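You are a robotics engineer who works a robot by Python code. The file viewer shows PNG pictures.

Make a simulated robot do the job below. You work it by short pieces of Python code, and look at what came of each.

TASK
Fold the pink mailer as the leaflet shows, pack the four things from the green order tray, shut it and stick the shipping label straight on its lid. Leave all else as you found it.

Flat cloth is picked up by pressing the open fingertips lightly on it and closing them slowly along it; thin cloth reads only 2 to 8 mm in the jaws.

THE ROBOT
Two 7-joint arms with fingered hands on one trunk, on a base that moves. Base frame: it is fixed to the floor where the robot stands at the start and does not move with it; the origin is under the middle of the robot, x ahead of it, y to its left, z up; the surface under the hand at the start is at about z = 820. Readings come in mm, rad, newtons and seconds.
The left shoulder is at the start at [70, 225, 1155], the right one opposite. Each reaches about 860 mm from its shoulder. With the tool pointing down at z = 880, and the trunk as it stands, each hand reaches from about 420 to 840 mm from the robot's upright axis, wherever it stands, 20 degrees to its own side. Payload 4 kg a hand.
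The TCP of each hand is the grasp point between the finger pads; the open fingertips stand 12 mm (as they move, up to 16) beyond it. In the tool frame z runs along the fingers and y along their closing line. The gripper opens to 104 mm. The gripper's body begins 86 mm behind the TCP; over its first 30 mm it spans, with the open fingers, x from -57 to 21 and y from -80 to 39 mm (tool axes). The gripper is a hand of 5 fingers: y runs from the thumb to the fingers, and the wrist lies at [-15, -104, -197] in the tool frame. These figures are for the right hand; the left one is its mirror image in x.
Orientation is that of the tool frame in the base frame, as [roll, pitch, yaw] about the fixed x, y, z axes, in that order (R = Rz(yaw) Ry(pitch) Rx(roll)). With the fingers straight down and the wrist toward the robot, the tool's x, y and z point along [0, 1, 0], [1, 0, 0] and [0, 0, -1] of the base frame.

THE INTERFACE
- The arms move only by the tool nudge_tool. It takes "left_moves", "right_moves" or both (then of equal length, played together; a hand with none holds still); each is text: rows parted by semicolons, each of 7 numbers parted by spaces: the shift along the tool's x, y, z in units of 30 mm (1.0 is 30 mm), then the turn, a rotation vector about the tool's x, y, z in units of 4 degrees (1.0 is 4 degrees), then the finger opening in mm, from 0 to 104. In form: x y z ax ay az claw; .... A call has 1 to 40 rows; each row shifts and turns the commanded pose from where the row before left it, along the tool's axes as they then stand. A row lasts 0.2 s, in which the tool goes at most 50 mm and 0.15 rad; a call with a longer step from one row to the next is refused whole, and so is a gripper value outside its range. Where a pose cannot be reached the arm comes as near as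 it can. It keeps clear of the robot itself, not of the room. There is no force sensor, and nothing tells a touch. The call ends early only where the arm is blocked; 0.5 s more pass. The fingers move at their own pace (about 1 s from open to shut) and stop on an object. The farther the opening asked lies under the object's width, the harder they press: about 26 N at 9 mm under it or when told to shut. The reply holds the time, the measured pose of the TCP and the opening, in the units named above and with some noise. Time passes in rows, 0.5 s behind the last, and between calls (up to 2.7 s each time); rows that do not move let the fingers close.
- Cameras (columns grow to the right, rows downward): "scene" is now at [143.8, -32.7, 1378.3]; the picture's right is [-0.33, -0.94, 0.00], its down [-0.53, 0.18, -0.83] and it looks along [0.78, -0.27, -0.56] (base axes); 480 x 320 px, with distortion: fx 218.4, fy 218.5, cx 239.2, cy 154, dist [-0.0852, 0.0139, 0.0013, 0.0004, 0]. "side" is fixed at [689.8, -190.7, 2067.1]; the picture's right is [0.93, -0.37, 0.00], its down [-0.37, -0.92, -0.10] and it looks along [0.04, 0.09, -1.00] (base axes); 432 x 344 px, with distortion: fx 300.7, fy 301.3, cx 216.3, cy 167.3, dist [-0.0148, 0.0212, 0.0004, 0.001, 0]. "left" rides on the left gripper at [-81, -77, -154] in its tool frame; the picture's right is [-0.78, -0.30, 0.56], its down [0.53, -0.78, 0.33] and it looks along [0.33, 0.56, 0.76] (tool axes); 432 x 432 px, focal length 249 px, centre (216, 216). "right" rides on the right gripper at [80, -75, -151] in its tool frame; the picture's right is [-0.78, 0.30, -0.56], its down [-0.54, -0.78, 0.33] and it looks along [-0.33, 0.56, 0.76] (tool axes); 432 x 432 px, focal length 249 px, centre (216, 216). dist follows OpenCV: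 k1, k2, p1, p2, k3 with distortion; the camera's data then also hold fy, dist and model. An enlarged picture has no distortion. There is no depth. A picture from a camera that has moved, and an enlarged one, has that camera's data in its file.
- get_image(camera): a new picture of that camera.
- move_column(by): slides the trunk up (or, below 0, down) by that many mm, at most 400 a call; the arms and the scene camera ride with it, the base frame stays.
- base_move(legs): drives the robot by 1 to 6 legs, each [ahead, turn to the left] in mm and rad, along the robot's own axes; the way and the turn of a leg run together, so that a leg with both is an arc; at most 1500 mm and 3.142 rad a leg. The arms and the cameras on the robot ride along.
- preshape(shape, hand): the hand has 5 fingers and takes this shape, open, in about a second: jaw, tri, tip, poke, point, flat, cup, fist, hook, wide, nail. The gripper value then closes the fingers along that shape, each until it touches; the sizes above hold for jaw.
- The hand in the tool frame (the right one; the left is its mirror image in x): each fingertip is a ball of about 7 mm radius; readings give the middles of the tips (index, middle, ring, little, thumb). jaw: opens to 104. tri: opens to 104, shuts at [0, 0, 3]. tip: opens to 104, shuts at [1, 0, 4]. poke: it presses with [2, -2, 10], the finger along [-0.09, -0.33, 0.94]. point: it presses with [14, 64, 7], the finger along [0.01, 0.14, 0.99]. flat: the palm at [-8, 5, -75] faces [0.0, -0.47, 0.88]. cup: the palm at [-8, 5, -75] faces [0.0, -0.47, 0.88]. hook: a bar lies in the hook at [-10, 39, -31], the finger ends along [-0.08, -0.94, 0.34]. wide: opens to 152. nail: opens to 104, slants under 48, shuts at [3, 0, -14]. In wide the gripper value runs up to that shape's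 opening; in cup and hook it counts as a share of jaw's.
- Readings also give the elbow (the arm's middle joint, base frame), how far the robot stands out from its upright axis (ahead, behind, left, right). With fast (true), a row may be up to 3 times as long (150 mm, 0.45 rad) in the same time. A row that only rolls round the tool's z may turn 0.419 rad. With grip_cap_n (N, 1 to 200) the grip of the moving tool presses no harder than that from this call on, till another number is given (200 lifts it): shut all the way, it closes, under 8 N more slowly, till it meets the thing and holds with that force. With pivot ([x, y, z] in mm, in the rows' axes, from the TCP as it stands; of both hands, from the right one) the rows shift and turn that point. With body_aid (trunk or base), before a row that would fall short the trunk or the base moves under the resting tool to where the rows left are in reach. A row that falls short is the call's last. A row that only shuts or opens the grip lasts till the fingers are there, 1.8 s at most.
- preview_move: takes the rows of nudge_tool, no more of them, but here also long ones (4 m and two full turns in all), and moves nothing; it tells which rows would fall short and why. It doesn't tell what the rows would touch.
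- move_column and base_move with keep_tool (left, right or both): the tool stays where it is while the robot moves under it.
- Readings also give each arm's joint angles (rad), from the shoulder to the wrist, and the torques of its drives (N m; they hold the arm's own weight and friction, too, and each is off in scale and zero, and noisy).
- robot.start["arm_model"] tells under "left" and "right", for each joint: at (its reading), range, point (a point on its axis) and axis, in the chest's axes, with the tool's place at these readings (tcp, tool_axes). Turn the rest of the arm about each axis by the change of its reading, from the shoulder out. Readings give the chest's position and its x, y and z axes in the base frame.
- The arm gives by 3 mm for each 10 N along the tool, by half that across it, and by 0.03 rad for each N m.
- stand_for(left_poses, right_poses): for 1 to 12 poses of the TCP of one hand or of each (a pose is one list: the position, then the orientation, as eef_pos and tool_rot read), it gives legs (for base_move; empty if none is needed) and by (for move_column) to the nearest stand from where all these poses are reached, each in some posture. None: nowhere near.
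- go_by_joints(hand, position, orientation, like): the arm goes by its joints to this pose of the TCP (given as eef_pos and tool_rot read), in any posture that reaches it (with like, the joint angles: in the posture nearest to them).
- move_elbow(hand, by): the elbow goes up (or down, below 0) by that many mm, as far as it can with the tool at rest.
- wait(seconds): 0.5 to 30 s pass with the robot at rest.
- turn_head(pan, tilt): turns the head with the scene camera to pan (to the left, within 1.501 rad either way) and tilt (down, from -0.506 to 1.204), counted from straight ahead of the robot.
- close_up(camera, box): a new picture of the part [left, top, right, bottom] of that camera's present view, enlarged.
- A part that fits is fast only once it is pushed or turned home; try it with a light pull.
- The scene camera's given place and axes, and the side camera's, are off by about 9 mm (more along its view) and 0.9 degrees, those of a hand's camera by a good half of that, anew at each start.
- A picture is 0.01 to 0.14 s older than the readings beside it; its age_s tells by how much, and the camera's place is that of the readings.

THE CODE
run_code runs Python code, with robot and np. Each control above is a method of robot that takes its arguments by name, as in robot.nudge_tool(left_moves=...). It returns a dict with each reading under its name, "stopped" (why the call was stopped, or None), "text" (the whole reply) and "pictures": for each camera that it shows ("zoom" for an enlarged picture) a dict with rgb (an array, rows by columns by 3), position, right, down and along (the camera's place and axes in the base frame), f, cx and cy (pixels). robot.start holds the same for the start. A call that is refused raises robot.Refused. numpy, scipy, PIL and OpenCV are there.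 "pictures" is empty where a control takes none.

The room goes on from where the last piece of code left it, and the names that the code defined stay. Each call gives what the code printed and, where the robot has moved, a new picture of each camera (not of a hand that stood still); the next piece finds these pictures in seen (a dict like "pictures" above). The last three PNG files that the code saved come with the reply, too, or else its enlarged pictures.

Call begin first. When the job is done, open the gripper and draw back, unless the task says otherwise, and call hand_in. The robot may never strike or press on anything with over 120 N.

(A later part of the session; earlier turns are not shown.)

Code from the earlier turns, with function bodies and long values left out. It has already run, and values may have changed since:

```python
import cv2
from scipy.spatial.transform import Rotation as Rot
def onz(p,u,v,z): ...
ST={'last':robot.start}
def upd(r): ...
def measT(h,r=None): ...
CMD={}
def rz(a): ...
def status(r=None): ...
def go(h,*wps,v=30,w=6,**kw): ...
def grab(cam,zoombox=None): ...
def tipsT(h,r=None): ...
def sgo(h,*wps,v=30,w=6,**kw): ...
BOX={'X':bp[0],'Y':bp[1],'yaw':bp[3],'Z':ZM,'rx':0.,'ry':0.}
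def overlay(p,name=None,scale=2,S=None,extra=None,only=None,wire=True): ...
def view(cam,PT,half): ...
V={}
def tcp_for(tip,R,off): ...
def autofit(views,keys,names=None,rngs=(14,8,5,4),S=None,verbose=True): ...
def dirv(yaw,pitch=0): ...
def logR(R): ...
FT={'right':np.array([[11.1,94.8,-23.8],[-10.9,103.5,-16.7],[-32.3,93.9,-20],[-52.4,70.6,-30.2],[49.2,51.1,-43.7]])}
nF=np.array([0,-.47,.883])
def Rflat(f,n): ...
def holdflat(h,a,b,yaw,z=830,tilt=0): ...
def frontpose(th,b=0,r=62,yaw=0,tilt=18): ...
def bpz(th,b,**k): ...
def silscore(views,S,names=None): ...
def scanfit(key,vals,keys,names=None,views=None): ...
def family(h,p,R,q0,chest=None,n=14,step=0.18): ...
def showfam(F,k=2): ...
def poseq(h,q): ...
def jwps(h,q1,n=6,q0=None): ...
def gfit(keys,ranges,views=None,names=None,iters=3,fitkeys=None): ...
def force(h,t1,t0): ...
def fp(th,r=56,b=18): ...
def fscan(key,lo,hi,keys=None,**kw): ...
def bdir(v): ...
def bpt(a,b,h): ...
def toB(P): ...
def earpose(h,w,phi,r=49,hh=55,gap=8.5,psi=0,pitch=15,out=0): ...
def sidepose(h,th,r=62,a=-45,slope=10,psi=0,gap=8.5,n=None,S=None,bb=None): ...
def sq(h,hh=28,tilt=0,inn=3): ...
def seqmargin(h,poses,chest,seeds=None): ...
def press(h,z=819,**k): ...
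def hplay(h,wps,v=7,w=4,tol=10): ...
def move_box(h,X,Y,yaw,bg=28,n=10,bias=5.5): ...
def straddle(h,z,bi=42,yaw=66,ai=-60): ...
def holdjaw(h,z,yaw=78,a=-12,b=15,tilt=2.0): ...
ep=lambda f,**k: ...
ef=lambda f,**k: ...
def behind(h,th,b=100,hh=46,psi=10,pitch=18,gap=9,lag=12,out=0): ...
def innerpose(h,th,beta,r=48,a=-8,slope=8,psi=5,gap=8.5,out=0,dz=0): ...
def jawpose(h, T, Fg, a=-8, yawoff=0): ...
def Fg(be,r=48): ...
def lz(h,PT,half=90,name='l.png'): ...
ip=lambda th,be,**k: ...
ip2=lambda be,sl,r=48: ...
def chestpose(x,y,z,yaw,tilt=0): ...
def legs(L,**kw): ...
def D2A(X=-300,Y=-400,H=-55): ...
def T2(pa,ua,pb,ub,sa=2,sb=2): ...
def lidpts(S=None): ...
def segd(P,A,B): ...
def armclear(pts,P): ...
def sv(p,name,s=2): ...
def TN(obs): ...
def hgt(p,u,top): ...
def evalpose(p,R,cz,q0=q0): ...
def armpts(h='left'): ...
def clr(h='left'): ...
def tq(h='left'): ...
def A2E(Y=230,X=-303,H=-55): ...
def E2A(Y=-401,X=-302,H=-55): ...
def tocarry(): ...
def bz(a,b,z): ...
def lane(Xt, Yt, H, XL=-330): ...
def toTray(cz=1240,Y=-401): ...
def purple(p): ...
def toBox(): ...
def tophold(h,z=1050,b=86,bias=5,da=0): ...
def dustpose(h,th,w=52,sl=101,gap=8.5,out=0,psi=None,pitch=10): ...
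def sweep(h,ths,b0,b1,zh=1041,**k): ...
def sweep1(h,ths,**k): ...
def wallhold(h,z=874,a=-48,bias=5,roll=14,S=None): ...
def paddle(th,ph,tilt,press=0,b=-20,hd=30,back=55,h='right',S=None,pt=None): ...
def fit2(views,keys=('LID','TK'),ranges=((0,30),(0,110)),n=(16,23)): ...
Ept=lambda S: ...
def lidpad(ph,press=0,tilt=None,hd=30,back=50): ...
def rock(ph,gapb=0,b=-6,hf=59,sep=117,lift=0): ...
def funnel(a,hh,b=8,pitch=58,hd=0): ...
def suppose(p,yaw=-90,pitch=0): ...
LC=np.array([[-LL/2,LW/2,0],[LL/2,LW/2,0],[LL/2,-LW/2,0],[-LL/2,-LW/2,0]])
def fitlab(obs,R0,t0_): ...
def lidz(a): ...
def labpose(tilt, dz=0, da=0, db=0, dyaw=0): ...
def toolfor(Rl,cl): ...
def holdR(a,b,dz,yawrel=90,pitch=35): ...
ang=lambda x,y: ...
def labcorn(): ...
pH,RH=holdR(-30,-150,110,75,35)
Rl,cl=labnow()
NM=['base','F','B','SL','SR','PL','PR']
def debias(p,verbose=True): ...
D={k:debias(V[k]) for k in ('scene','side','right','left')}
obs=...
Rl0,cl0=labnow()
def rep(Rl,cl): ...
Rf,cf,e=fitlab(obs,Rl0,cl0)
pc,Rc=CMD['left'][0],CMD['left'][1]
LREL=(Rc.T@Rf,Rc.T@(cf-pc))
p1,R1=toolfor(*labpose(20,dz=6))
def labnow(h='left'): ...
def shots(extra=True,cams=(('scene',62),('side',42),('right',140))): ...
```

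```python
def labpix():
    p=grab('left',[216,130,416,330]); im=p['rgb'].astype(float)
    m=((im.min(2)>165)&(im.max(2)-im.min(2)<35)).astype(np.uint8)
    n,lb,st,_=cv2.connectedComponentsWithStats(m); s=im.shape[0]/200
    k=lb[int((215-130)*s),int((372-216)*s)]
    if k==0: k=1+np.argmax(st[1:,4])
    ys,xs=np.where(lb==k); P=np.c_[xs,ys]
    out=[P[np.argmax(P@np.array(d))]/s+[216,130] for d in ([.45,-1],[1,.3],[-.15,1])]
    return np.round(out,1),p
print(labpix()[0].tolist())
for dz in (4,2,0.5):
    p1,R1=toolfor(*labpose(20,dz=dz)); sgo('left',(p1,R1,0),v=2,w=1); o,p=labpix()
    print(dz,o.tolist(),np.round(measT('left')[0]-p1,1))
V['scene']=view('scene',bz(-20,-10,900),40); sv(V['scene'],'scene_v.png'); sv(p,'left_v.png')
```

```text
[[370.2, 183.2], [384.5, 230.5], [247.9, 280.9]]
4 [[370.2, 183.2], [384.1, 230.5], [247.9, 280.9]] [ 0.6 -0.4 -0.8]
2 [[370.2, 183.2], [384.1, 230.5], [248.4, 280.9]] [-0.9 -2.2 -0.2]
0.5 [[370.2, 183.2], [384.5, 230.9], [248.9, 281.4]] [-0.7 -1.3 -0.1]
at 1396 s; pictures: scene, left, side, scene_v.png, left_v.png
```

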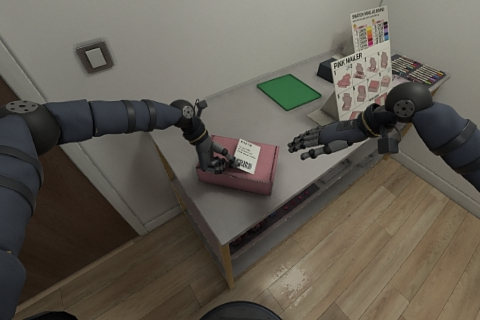

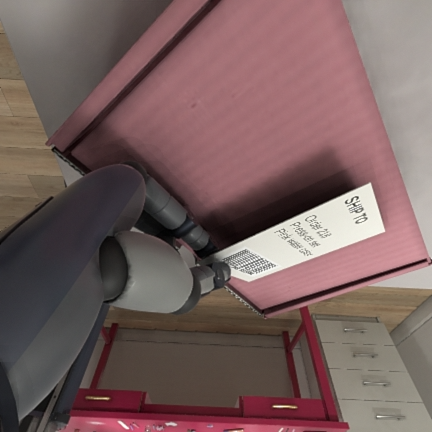

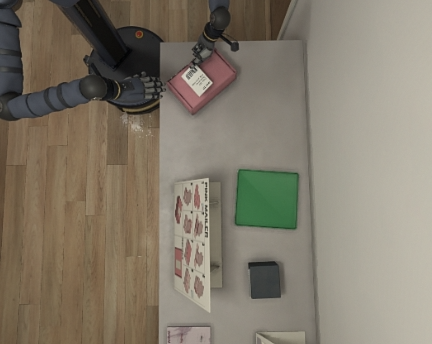

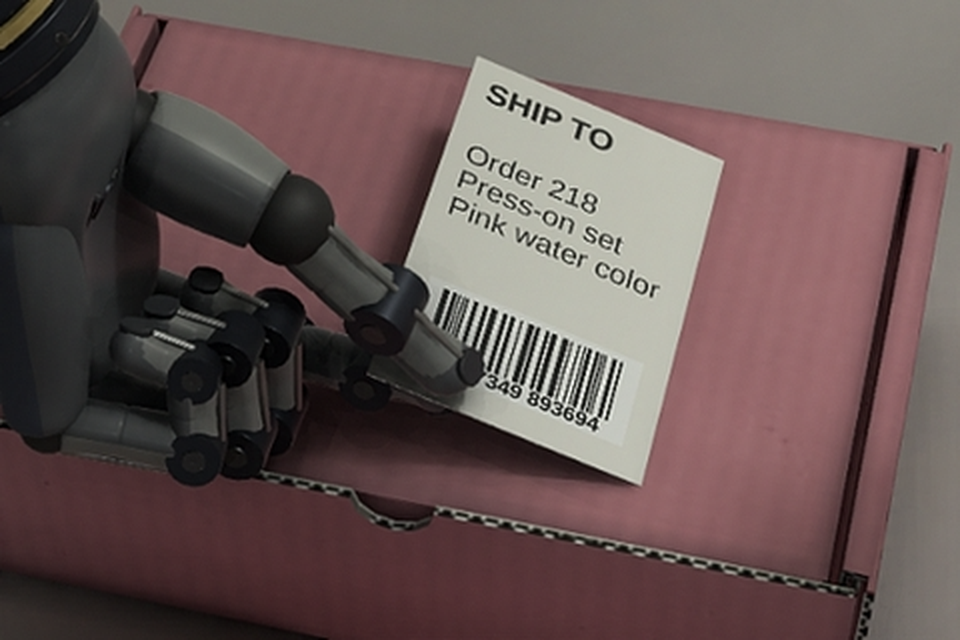

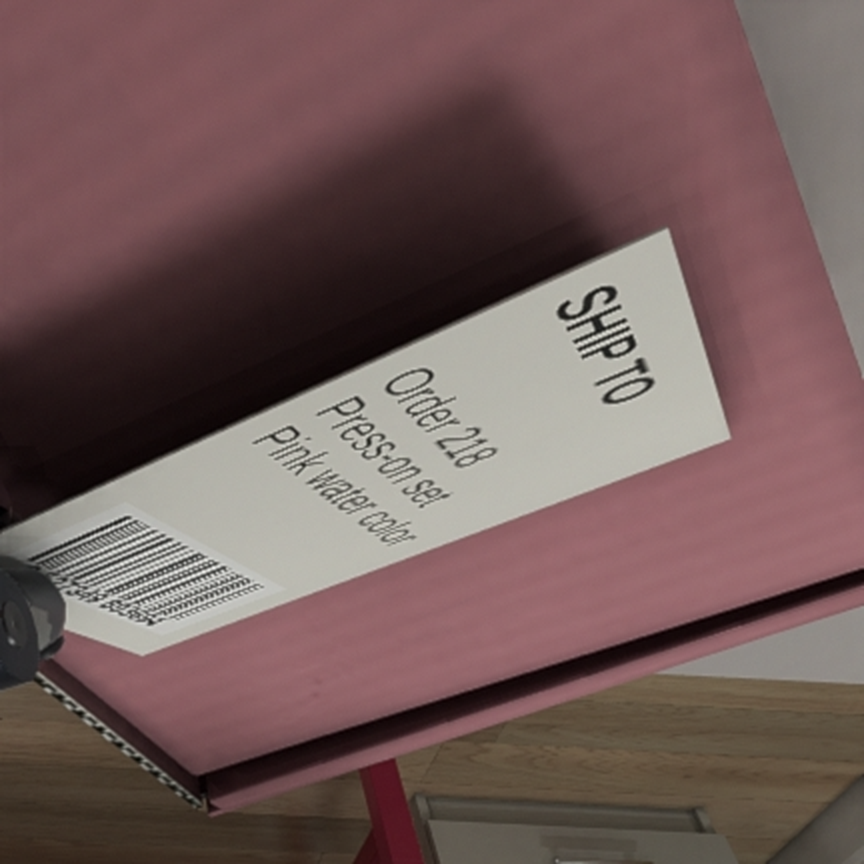

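```python
p1,R1=toolfor(*labpose(20,dz=-1.2,db=0.8,da=0.5)); sgo('left',(p1,R1,0),v=2,w=1); o,p=labpix()
print(o.tolist(),np.round(measT('left')[0]-p1,1))
shots(extra=False)
```

```text
[[372.5, 191.6], [385.0, 233.2], [247.9, 282.3]] [-0.8 -2.  -0.4]
{'X': 171.8, 'Y': -183.3, 'yaw': -50.0} n [194] med 0.19
{'X': 175.5, 'Y': -182.8, 'yaw': -49.7} n [160] med 0.18
{'X': 177.1, 'Y': -181.6, 'yaw': -50.0} n [141] med 0.15
at 1397 s; pictures: scene, side, scene_v.png, side_v.png, right_v.png
```

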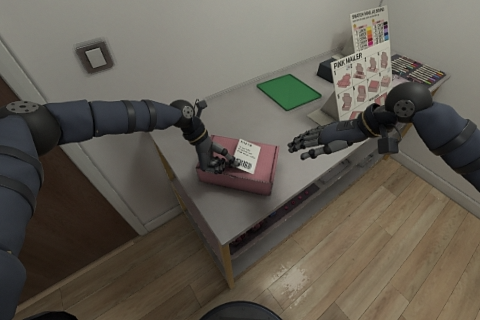

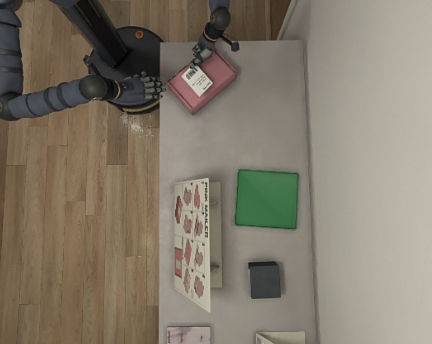

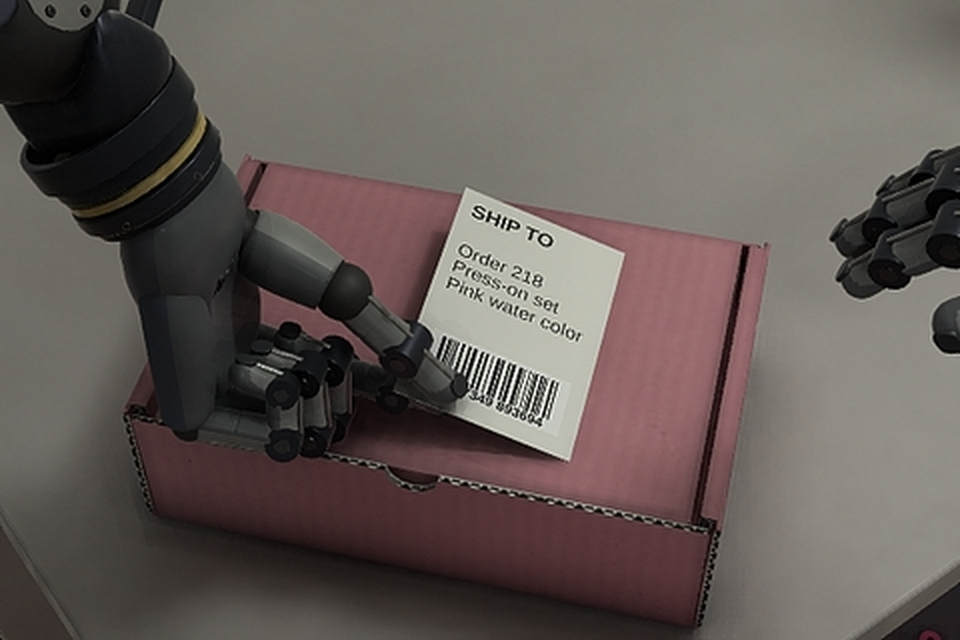

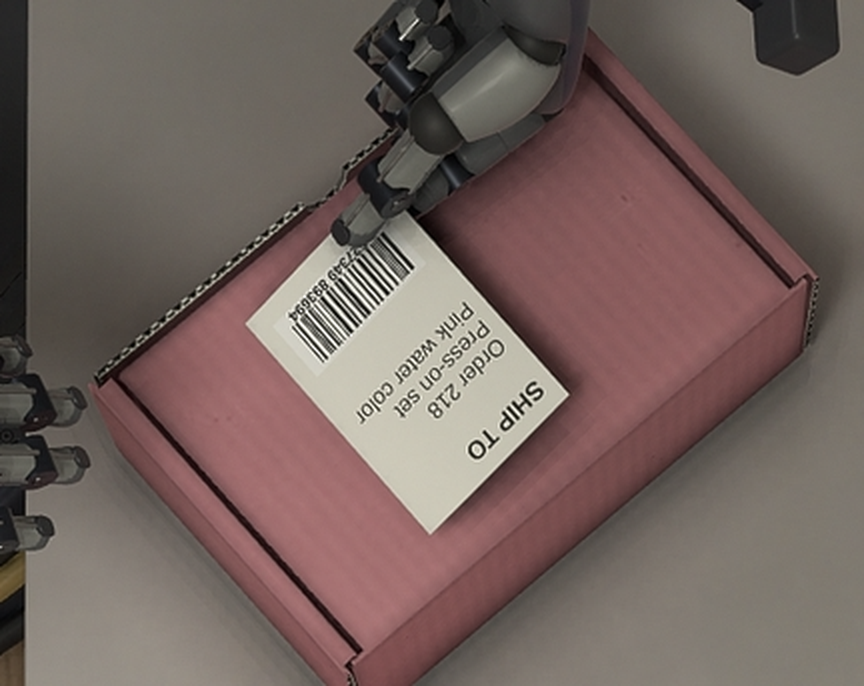

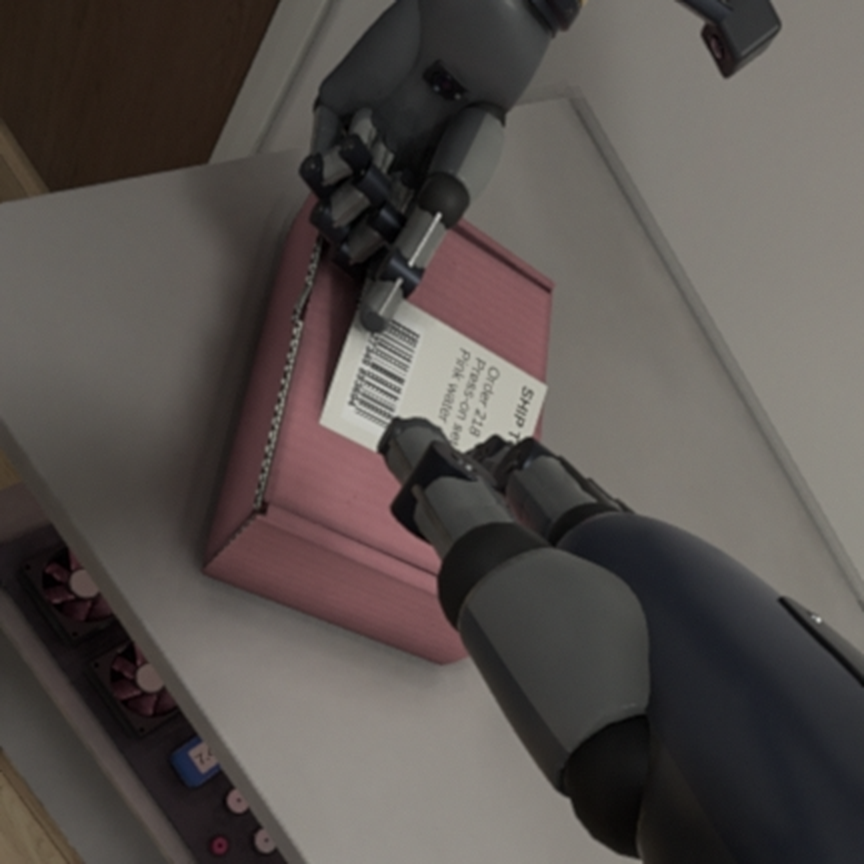

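```python
obs=[(D['scene'],1,(466,188),1),(D['scene'],2,(624,253),1),(D['scene'],3,(569,461),1),
     (D['side'],1,(569,394),1),(D['side'],2,(430,534),1),(D['side'],3,(247,324),1),
     (D['right'],1,(547,386),.5),(D['right'],3,(320,423),.5)]
Rl0,cl0=labnow(); Rf,cf,e=fitlab(obs,Rl0,cl0); print(e); rep(Rf,cf)
def onlid(p,u):
    z=895
    for _ in range(3): P=onz(p,u[0]/2-.5,u[1]/2-.5,z); z=lidz(toB(P)[0])
    return np.round(toB(P)[:2],1)
for p,i,u,w in obs:
    if i>=2: print(p['cam'],i,onlid(p,u))
print('right tips',np.array([toB(t) for t in tipsT('right')]))
print('left tips',np.array([toB(t) for t in tipsT('left')]))
```

```text
1.49
corners (a,b,z-lid) [(-59.0, 14.3, 25.3), (57.0, 13.1, 25.1), (56.9, -59.6, 1.4), (-59.0, -58.4, 1.6)] rpy [18.1, -1.8, -0.6]
scene 2 [ 57.7 -58.4]
scene 3 [-56.2 -57.4]
side 2 [ 55.3 -60.1]
side 3 [-58.2 -58. ]
right 3 [-56.5 -57.7]
right tips [[ -54.5 -150.6  197.8]
 [ -31.9 -147.6  191.1]
 [ -11.2 -159.8  196. ]
 [   4.6 -187.4  210.8]
 [ -92.1 -178.9  223.7]]
left tips [[-50.7  -1.7  84.2]
 [-59.5  53.6 112.7]
 [-74.9  58.7 118. ]
 [-86.1  62.  123.5]
 [-50.2  -5.7  92.9]]
at 1397 s; pictures: none, as the robot has not moved
```

```python
p1,R1=toolfor(*labpose(20,dz=-1.0,db=0.6,da=0.8,dyaw=0.6)); sgo('left',(p1,R1,0),v=2,w=1); o,p=labpix(); print(o.tolist())
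offm=measT('right')[1].T@(tipsT('right')[1]-measT('right')[0]); print(offm,FT['right'][1])
def holdR(a,b,dz,yawrel=80,pitch=35):
    f=dirv(BOX['yaw']+yawrel,pitch); n=dirv(BOX['yaw']+yawrel,pitch+90); R=Rflat(f,n)
    return tcp_for(bz(a,b,lidz(a)+7+dz),R,offm),R
pa,Ra=holdR(-20,-75,45); pb,Rb=holdR(-20,-54,10)
sgo('right',(pa,Ra,104,18),(pb,Rb,104,6),w=3); upd(robot.wait(seconds=0.5)); status()
print('right tips',np.array([toB(t) for t in tipsT('right')]))
shots(extra=False,cams=(('scene',50),('side',36))); sv(grab('left',[216,130,416,330]),'left_v.png')
```

```text
[[369.7, 182.3], [385.9, 233.2], [248.9, 283.2]]
[-10.2 105.4 -20. ] [-10.9 103.5 -16.7]
t 1400.8 stopped: None
L [ 140.9 -141.9  909.6] err [-0.2 -1.3 -0.6] [ 0.1 -0.1  0.1] open 0.1 tip q [ 1.49  0.53 -1.96  1.34 -0.94  0.96 -1.19] elb [ 209.  229. 1214.]
R [  22.1 -246.4  904. ] err [-1.3  0.3 -0.2] [-0.1  0.3  0.2] open 96.0 flat q [ 0.9   0.67 -1.03  1.7   1.25 -1.22 -0.37] elb [-345. -336. 1082.]
chest [-307.1  167.2 1241.1] hd -38.9
right tips [[-43.7 -59.7  94.8]
 [-21.4 -54.7  88. ]
 [  0.2 -65.1  93. ]
 [ 18.4 -91.1 107.9]
 [-78.6 -91.1 120.9]]
{'X': 171.5, 'Y': -183.3, 'yaw': -50.0} n [102] med 0.21
{'X': 177.9, 'Y': -181.0, 'yaw': -49.9} n [94] med 0.12
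at 1401 s; pictures: scene, right, side, scene_v.png, side_v.png, left_v.png
```

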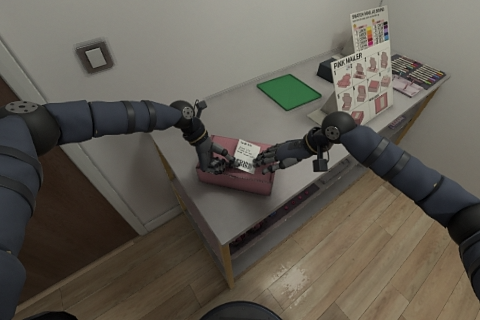

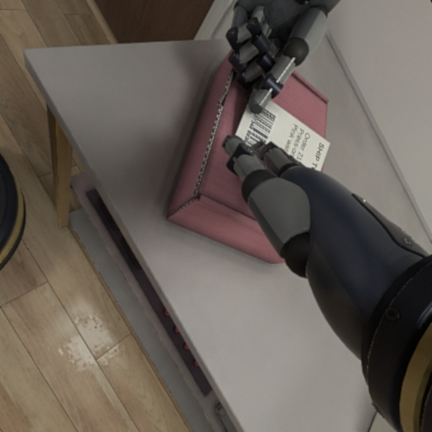

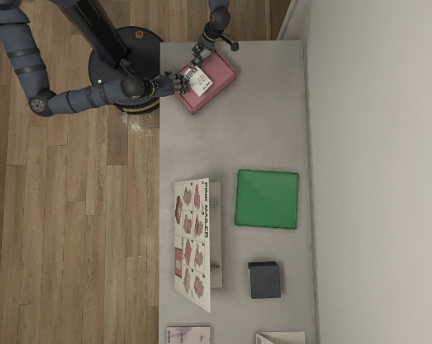

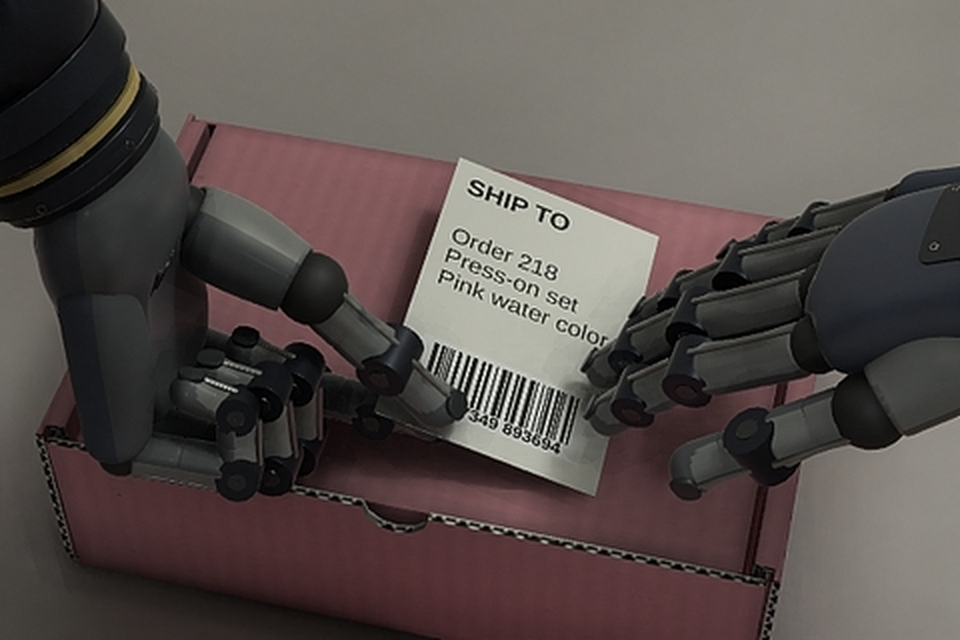

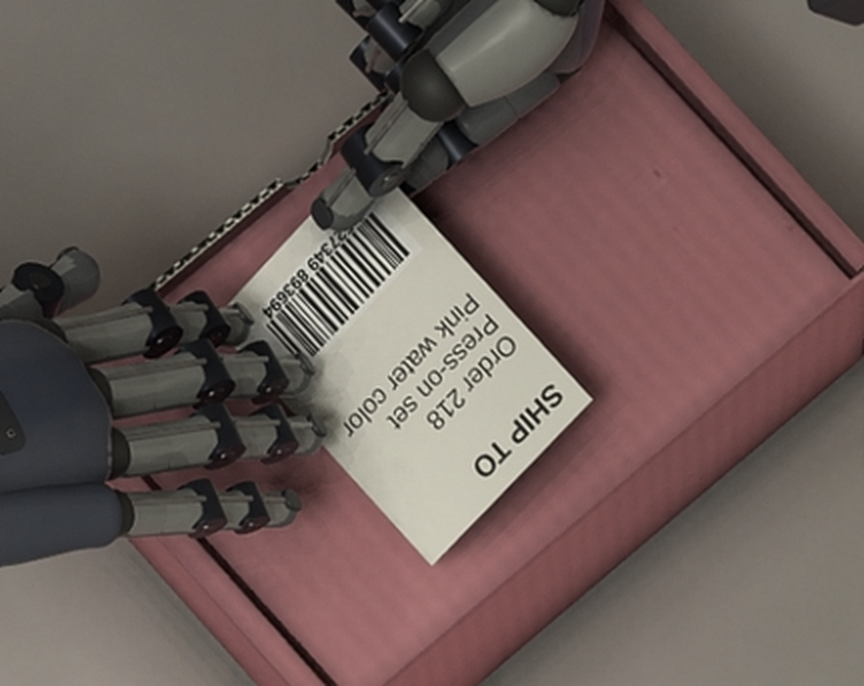

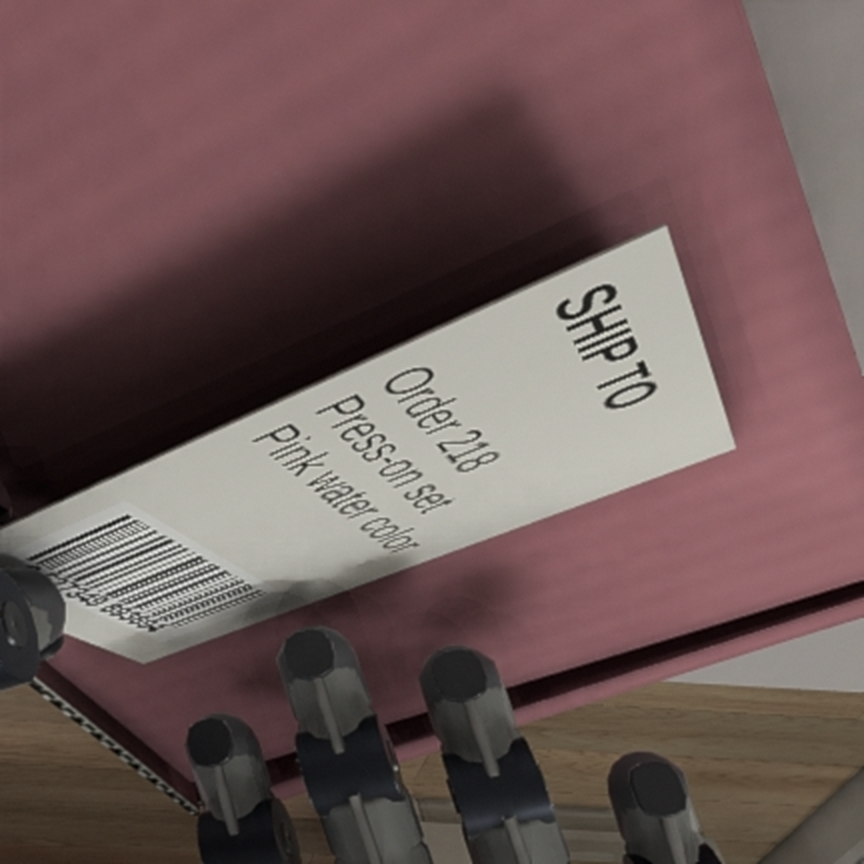

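```python
def tipinfo():
    r=ST['last']; T=np.array(r['right_fingertips']); return np.round(T[:3]@nF,1).tolist(), np.round(toB(tipsT('right')[1]),1).tolist()
print(tipinfo())
for dz in (5,3,1,-1,-3):
    pb,Rb=holdR(-19,-51.5,dz); sgo('right',(pb,Rb,104),v=2,w=1); print(dz,tipinfo(),labpix()[0][:2].tolist())
shots(extra=False,cams=(('scene',50),('side',36))); sv(grab('left',[216,130,416,330]),'left_v.png')
```

```text
([-67.7, -67.2, -67.5], [-21.4, -54.7, 88.0])
5 ([-67.7, -67.2, -67.5], [-20.4, -52.3, 83.5]) [[369.7, 182.8], [385.4, 233.7]]
3 ([-67.7, -67.2, -67.5], [-18.3, -51.7, 81.8]) [[369.7, 182.8], [385.4, 233.7]]
1 ([-67.7, -67.2, -67.5], [-18.9, -52.9, 79.8]) [[369.7, 182.8], [385.9, 233.2]]
-1 ([-67.7, -67.2, -67.5], [-19.7, -52.3, 79.7]) [[369.7, 182.3], [385.9, 232.8]]
-3 ([-67.7, -67.9, -67.5], [-18.8, -50.0, 79.0]) [[369.2, 181.9], [385.4, 232.3]]
{'X': 171.5, 'Y': -183.3, 'yaw': -50.0} n [105] med 0.15
{'X': 177.9, 'Y': -181.0, 'yaw': -49.9} n [90] med 0.12
at 1404 s; pictures: scene, right, side, scene_v.png, side_v.png, left_v.png
```

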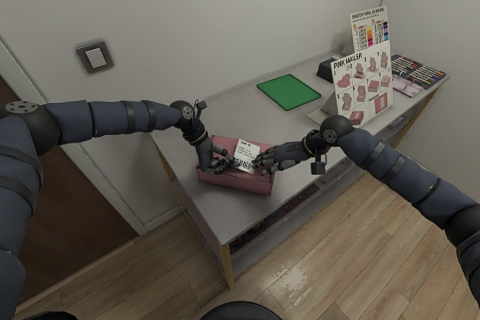

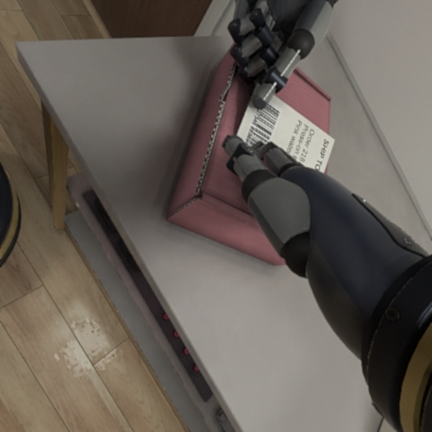

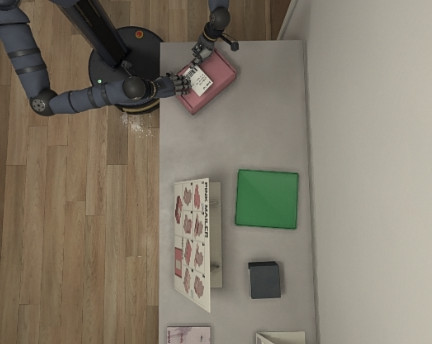

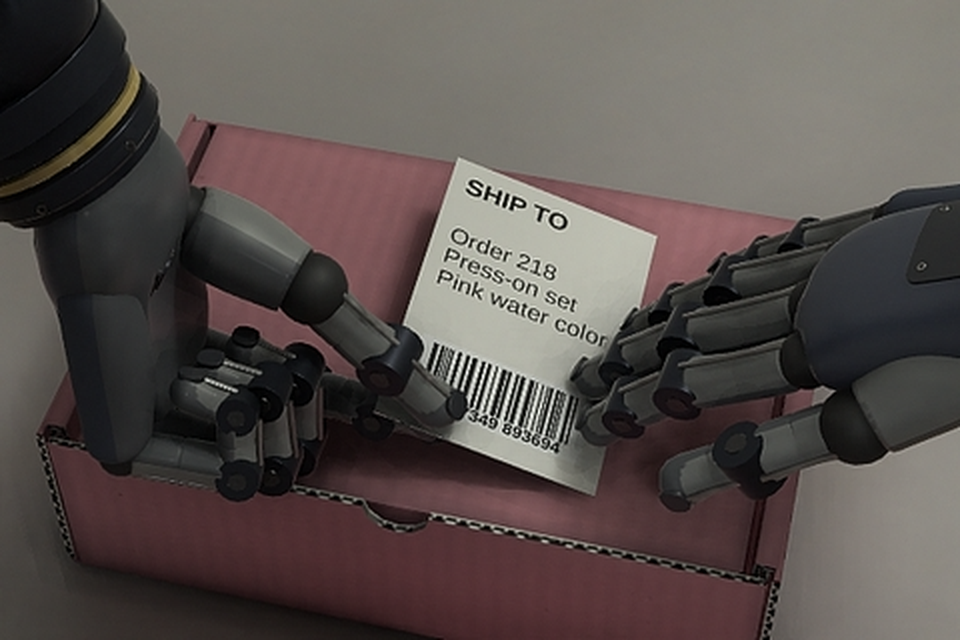

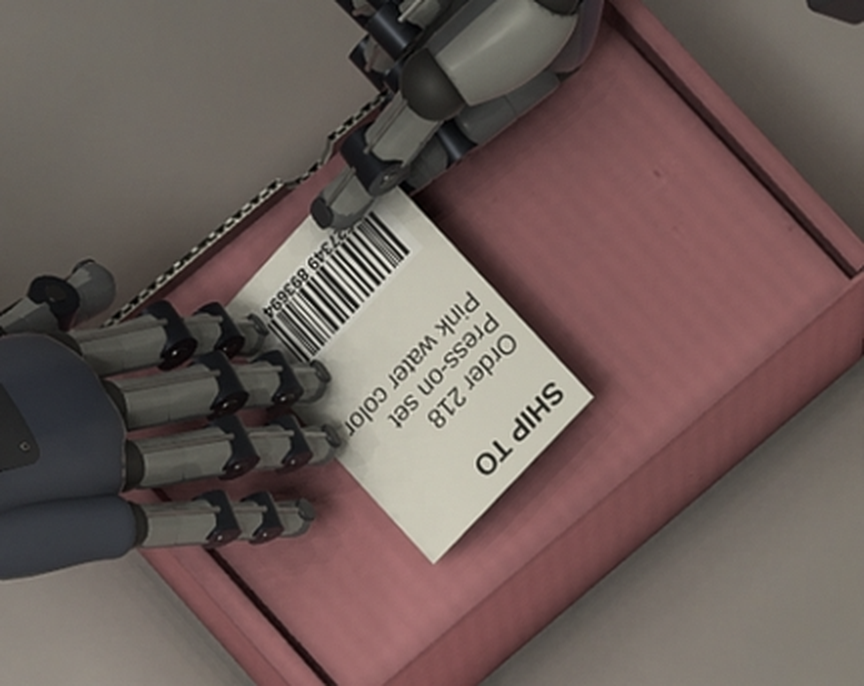

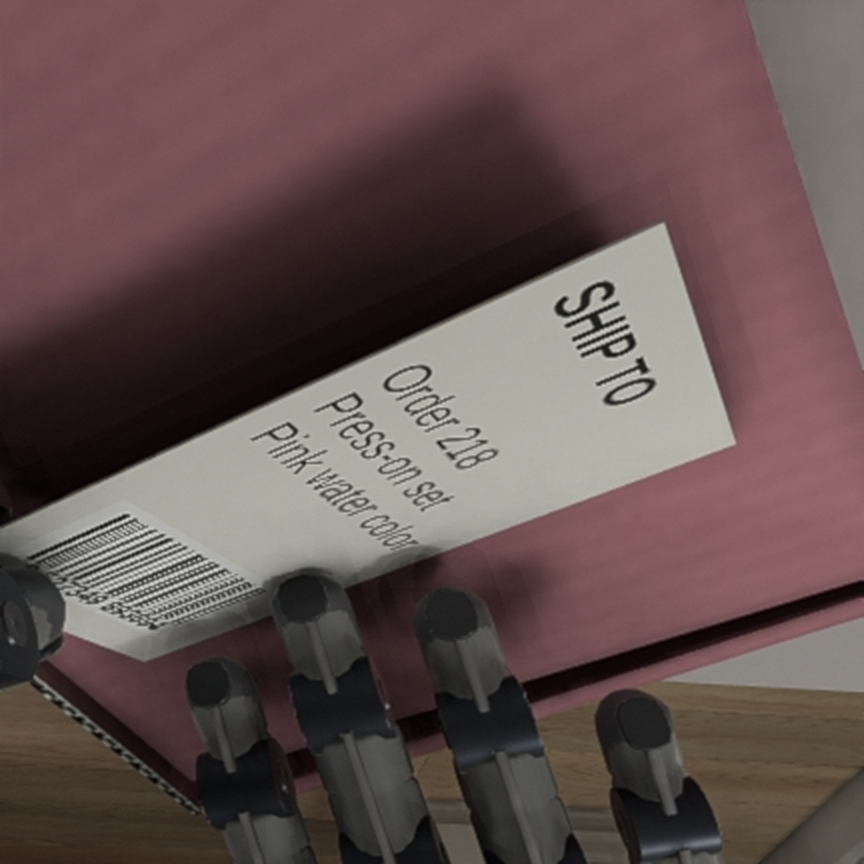

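```python
pb,Rb=holdR(-19,-52,-5.5); sgo('right',(pb,Rb,104),v=2,w=1); print(tipinfo(),labpix()[0][:2].tolist())
pL=CMD['left'][0].copy(); RL_=CMD['left'][1]
go('left',(pL+[0,0,1.5],RL_,5,1.5),(pL+[0,0,3],RL_,10,1.5)); upd(robot.wait(seconds=0.5)); status()
print('left tips',np.array([toB(t) for t in tipsT('left')])[[0,4]], tipinfo())
shots(extra=False,cams=(('scene',50),('side',36))); sv(grab('left',[166,130,416,380]),'left_v.png')
```

```text
([-67.7, -69.4, -67.5], [-19.7, -49.8, 78.5]) [[368.8, 181.4], [385.9, 231.9]]
t 1406.8 stopped: None
L [ 140.6 -141.5  912.6] err [-0.5 -0.9 -0.6] [-0.1 -0.1  0. ] open 9.6 tip q [ 1.5   0.53 -1.96  1.35 -0.94  0.96 -1.18] elb [ 211.  230. 1214.]
R [  24.5 -246.   892.1] err [-1.1  0.1  3.4] [ 0.5 -1.   0. ] open 96.0 flat q [ 0.87  0.66 -1.03  1.68  1.24 -1.18 -0.4 ] elb [-347. -335. 1075.]
chest [-308.   167.5 1241.2] hd -38.9
left tips [[-52.2   0.3  80.4]
 [-51.7  -7.6 100.1]] ([-67.7, -68.0, -67.5], [-19.1, -51.4, 78.6])
{'X': 171.5, 'Y': -183.3, 'yaw': -50.0} n [105] med 0.14
{'X': 177.9, 'Y': -181.0, 'yaw': -49.9} n [89] med 0.13
at 1407 s; pictures: scene, left, side, scene_v.png, side_v.png, left_v.png
```

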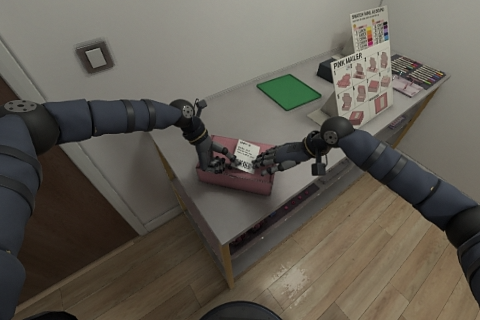

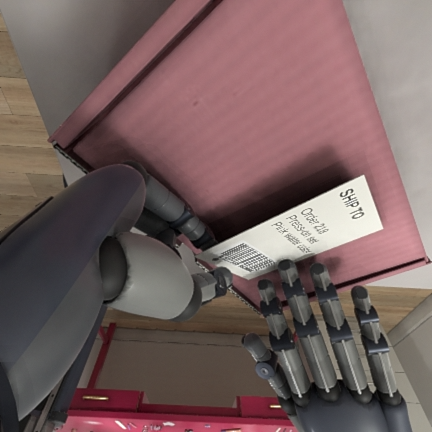

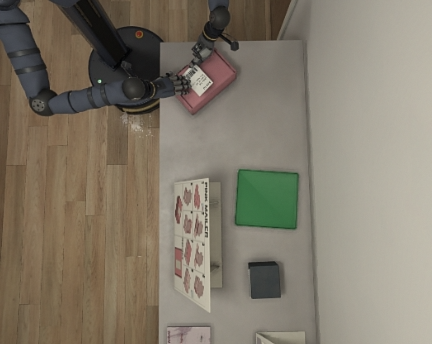

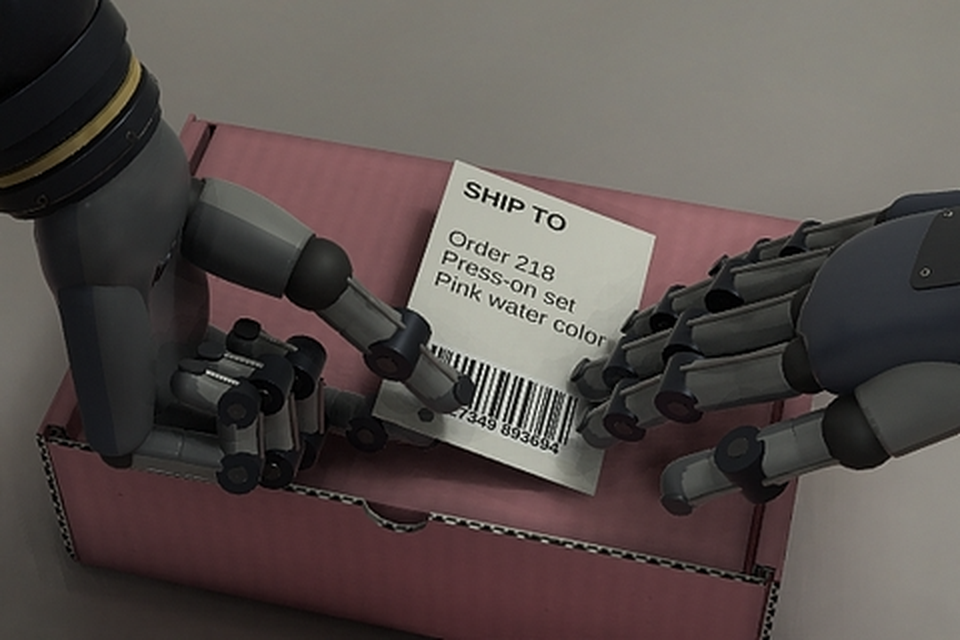

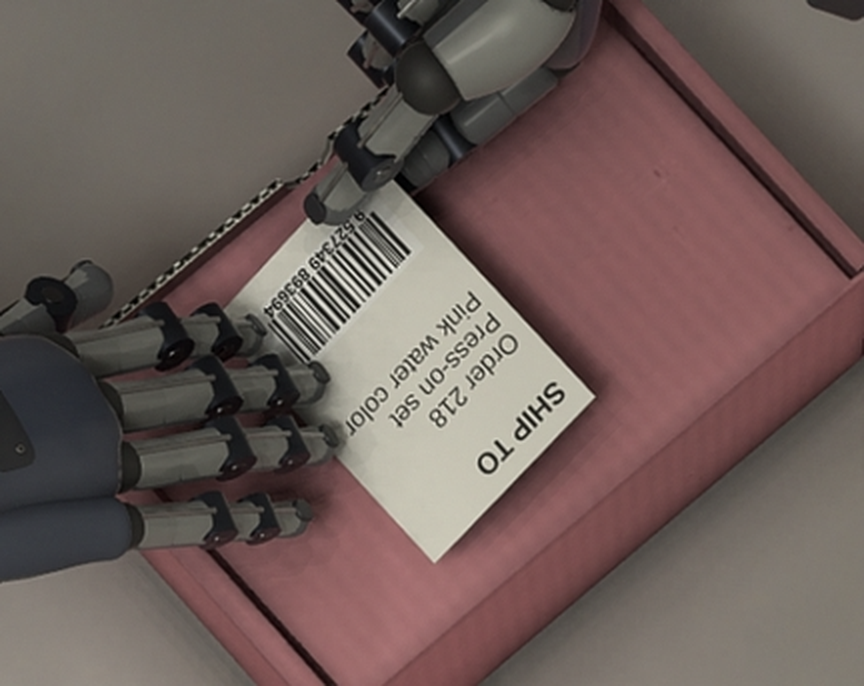

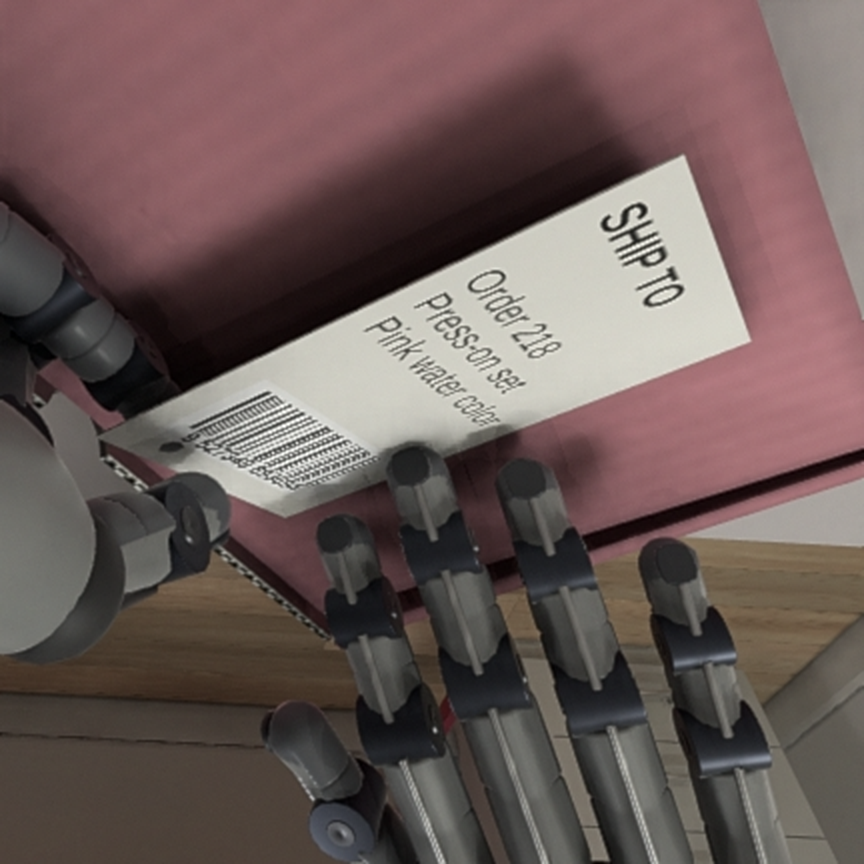

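```python
pL=CMD['left'][0].copy(); bd=bdir([0,1,0])
go('left',(pL+bd*10+[0,0,0.5],RL_,10),v=1.5); 
print('left tips',np.array([toB(t) for t in tipsT('left')])[[0,4]], tipinfo())
shots(extra=False,cams=(('scene',50),('side',36))); sv(grab('left',[166,130,416,380]),'left_v.png')
```

```text
left tips [[-53.5   9.8  81.7]
 [-51.5   2.  100.3]] ([-67.7, -67.4, -67.5], [-18.4, -51.4, 77.9])
{'X': 174.0, 'Y': -181.6, 'yaw': -49.6} n [111] med 0.3
{'X': 175.3, 'Y': -183.3, 'yaw': -49.9} n [84] med 0.13
at 1409 s; pictures: scene, left, side, scene_v.png, side_v.png, left_v.png
```

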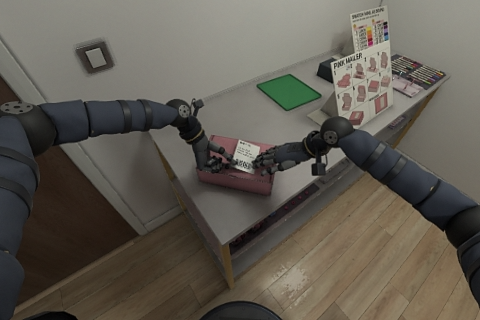

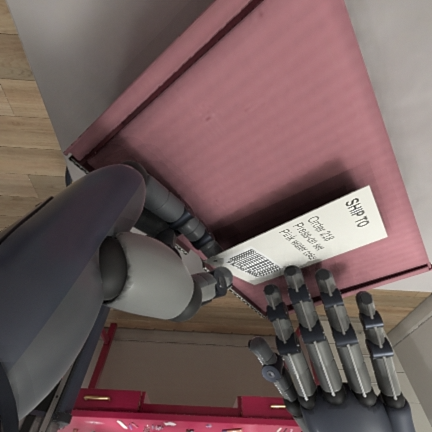

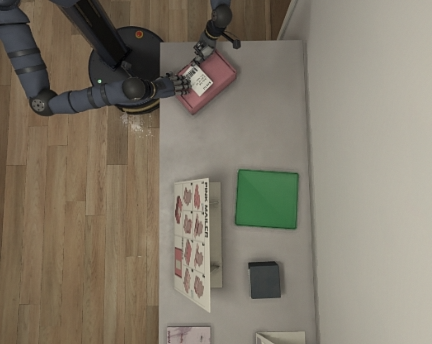

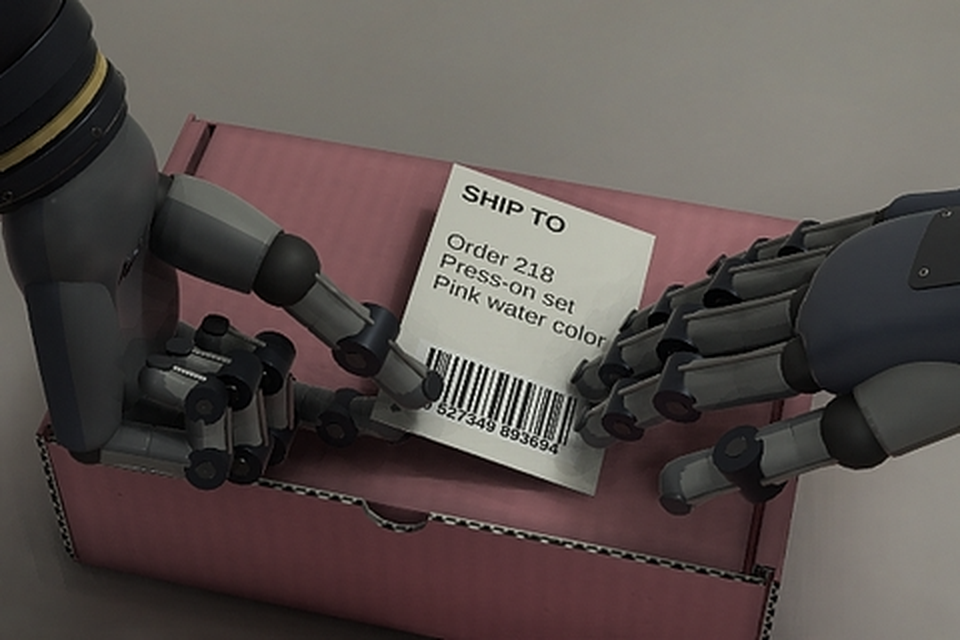

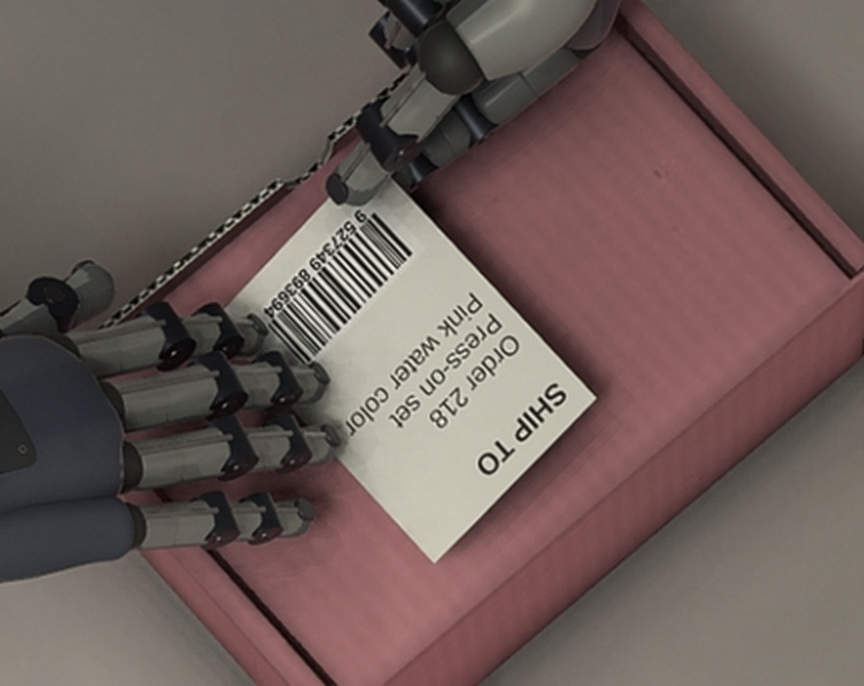

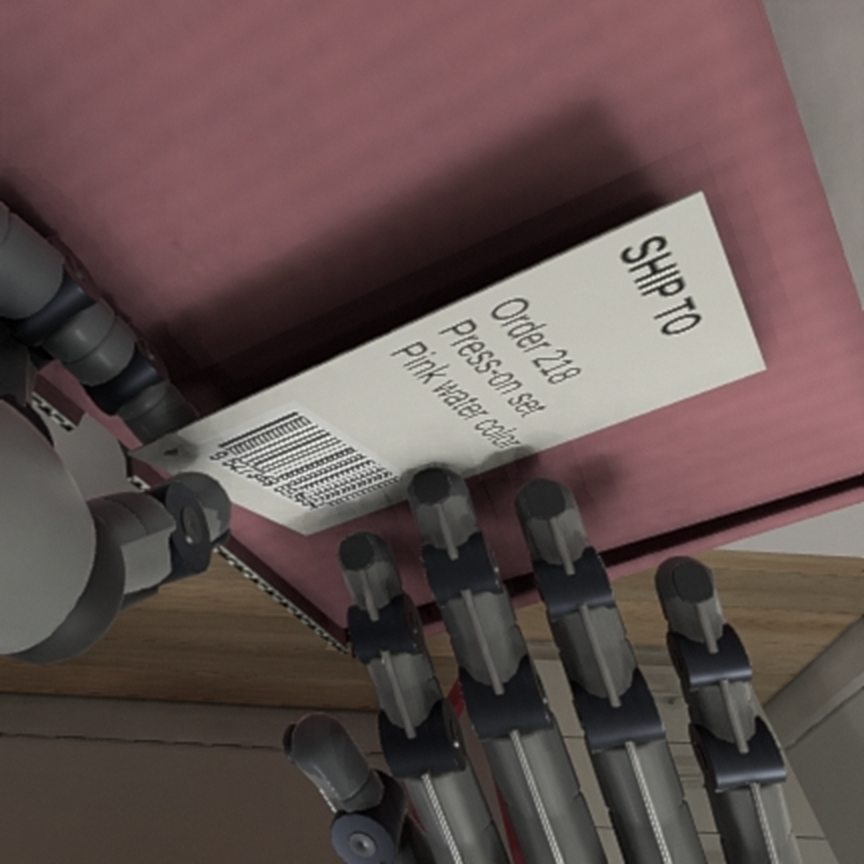

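```python
pL=CMD['left'][0].copy()
go('left',(pL+bd*16+[0,0,0.5],RL_,10,1.5),(pL+bd*26+[0,0,8],RL_,10,3)); 
print('left tips',np.array([toB(t) for t in tipsT('left')])[[0,4]], tipinfo())
shots(extra=False,cams=(('scene',50),('side',36))); sv(grab('left',[166,130,416,380]),'left_v.png')
```

```text
left tips [[-53.7  37.   86.7]
 [-52.9  28.4 109.5]] ([-67.7, -67.2, -67.5], [-19.3, -52.1, 76.9])
{'X': 173.9, 'Y': -181.5, 'yaw': -49.6} n [120] med 0.31
{'X': 177.8, 'Y': -180.9, 'yaw': -49.8} n [100] med 0.19
at 1413 s; pictures: scene, left, side, scene_v.png, side_v.png, left_v.png
```

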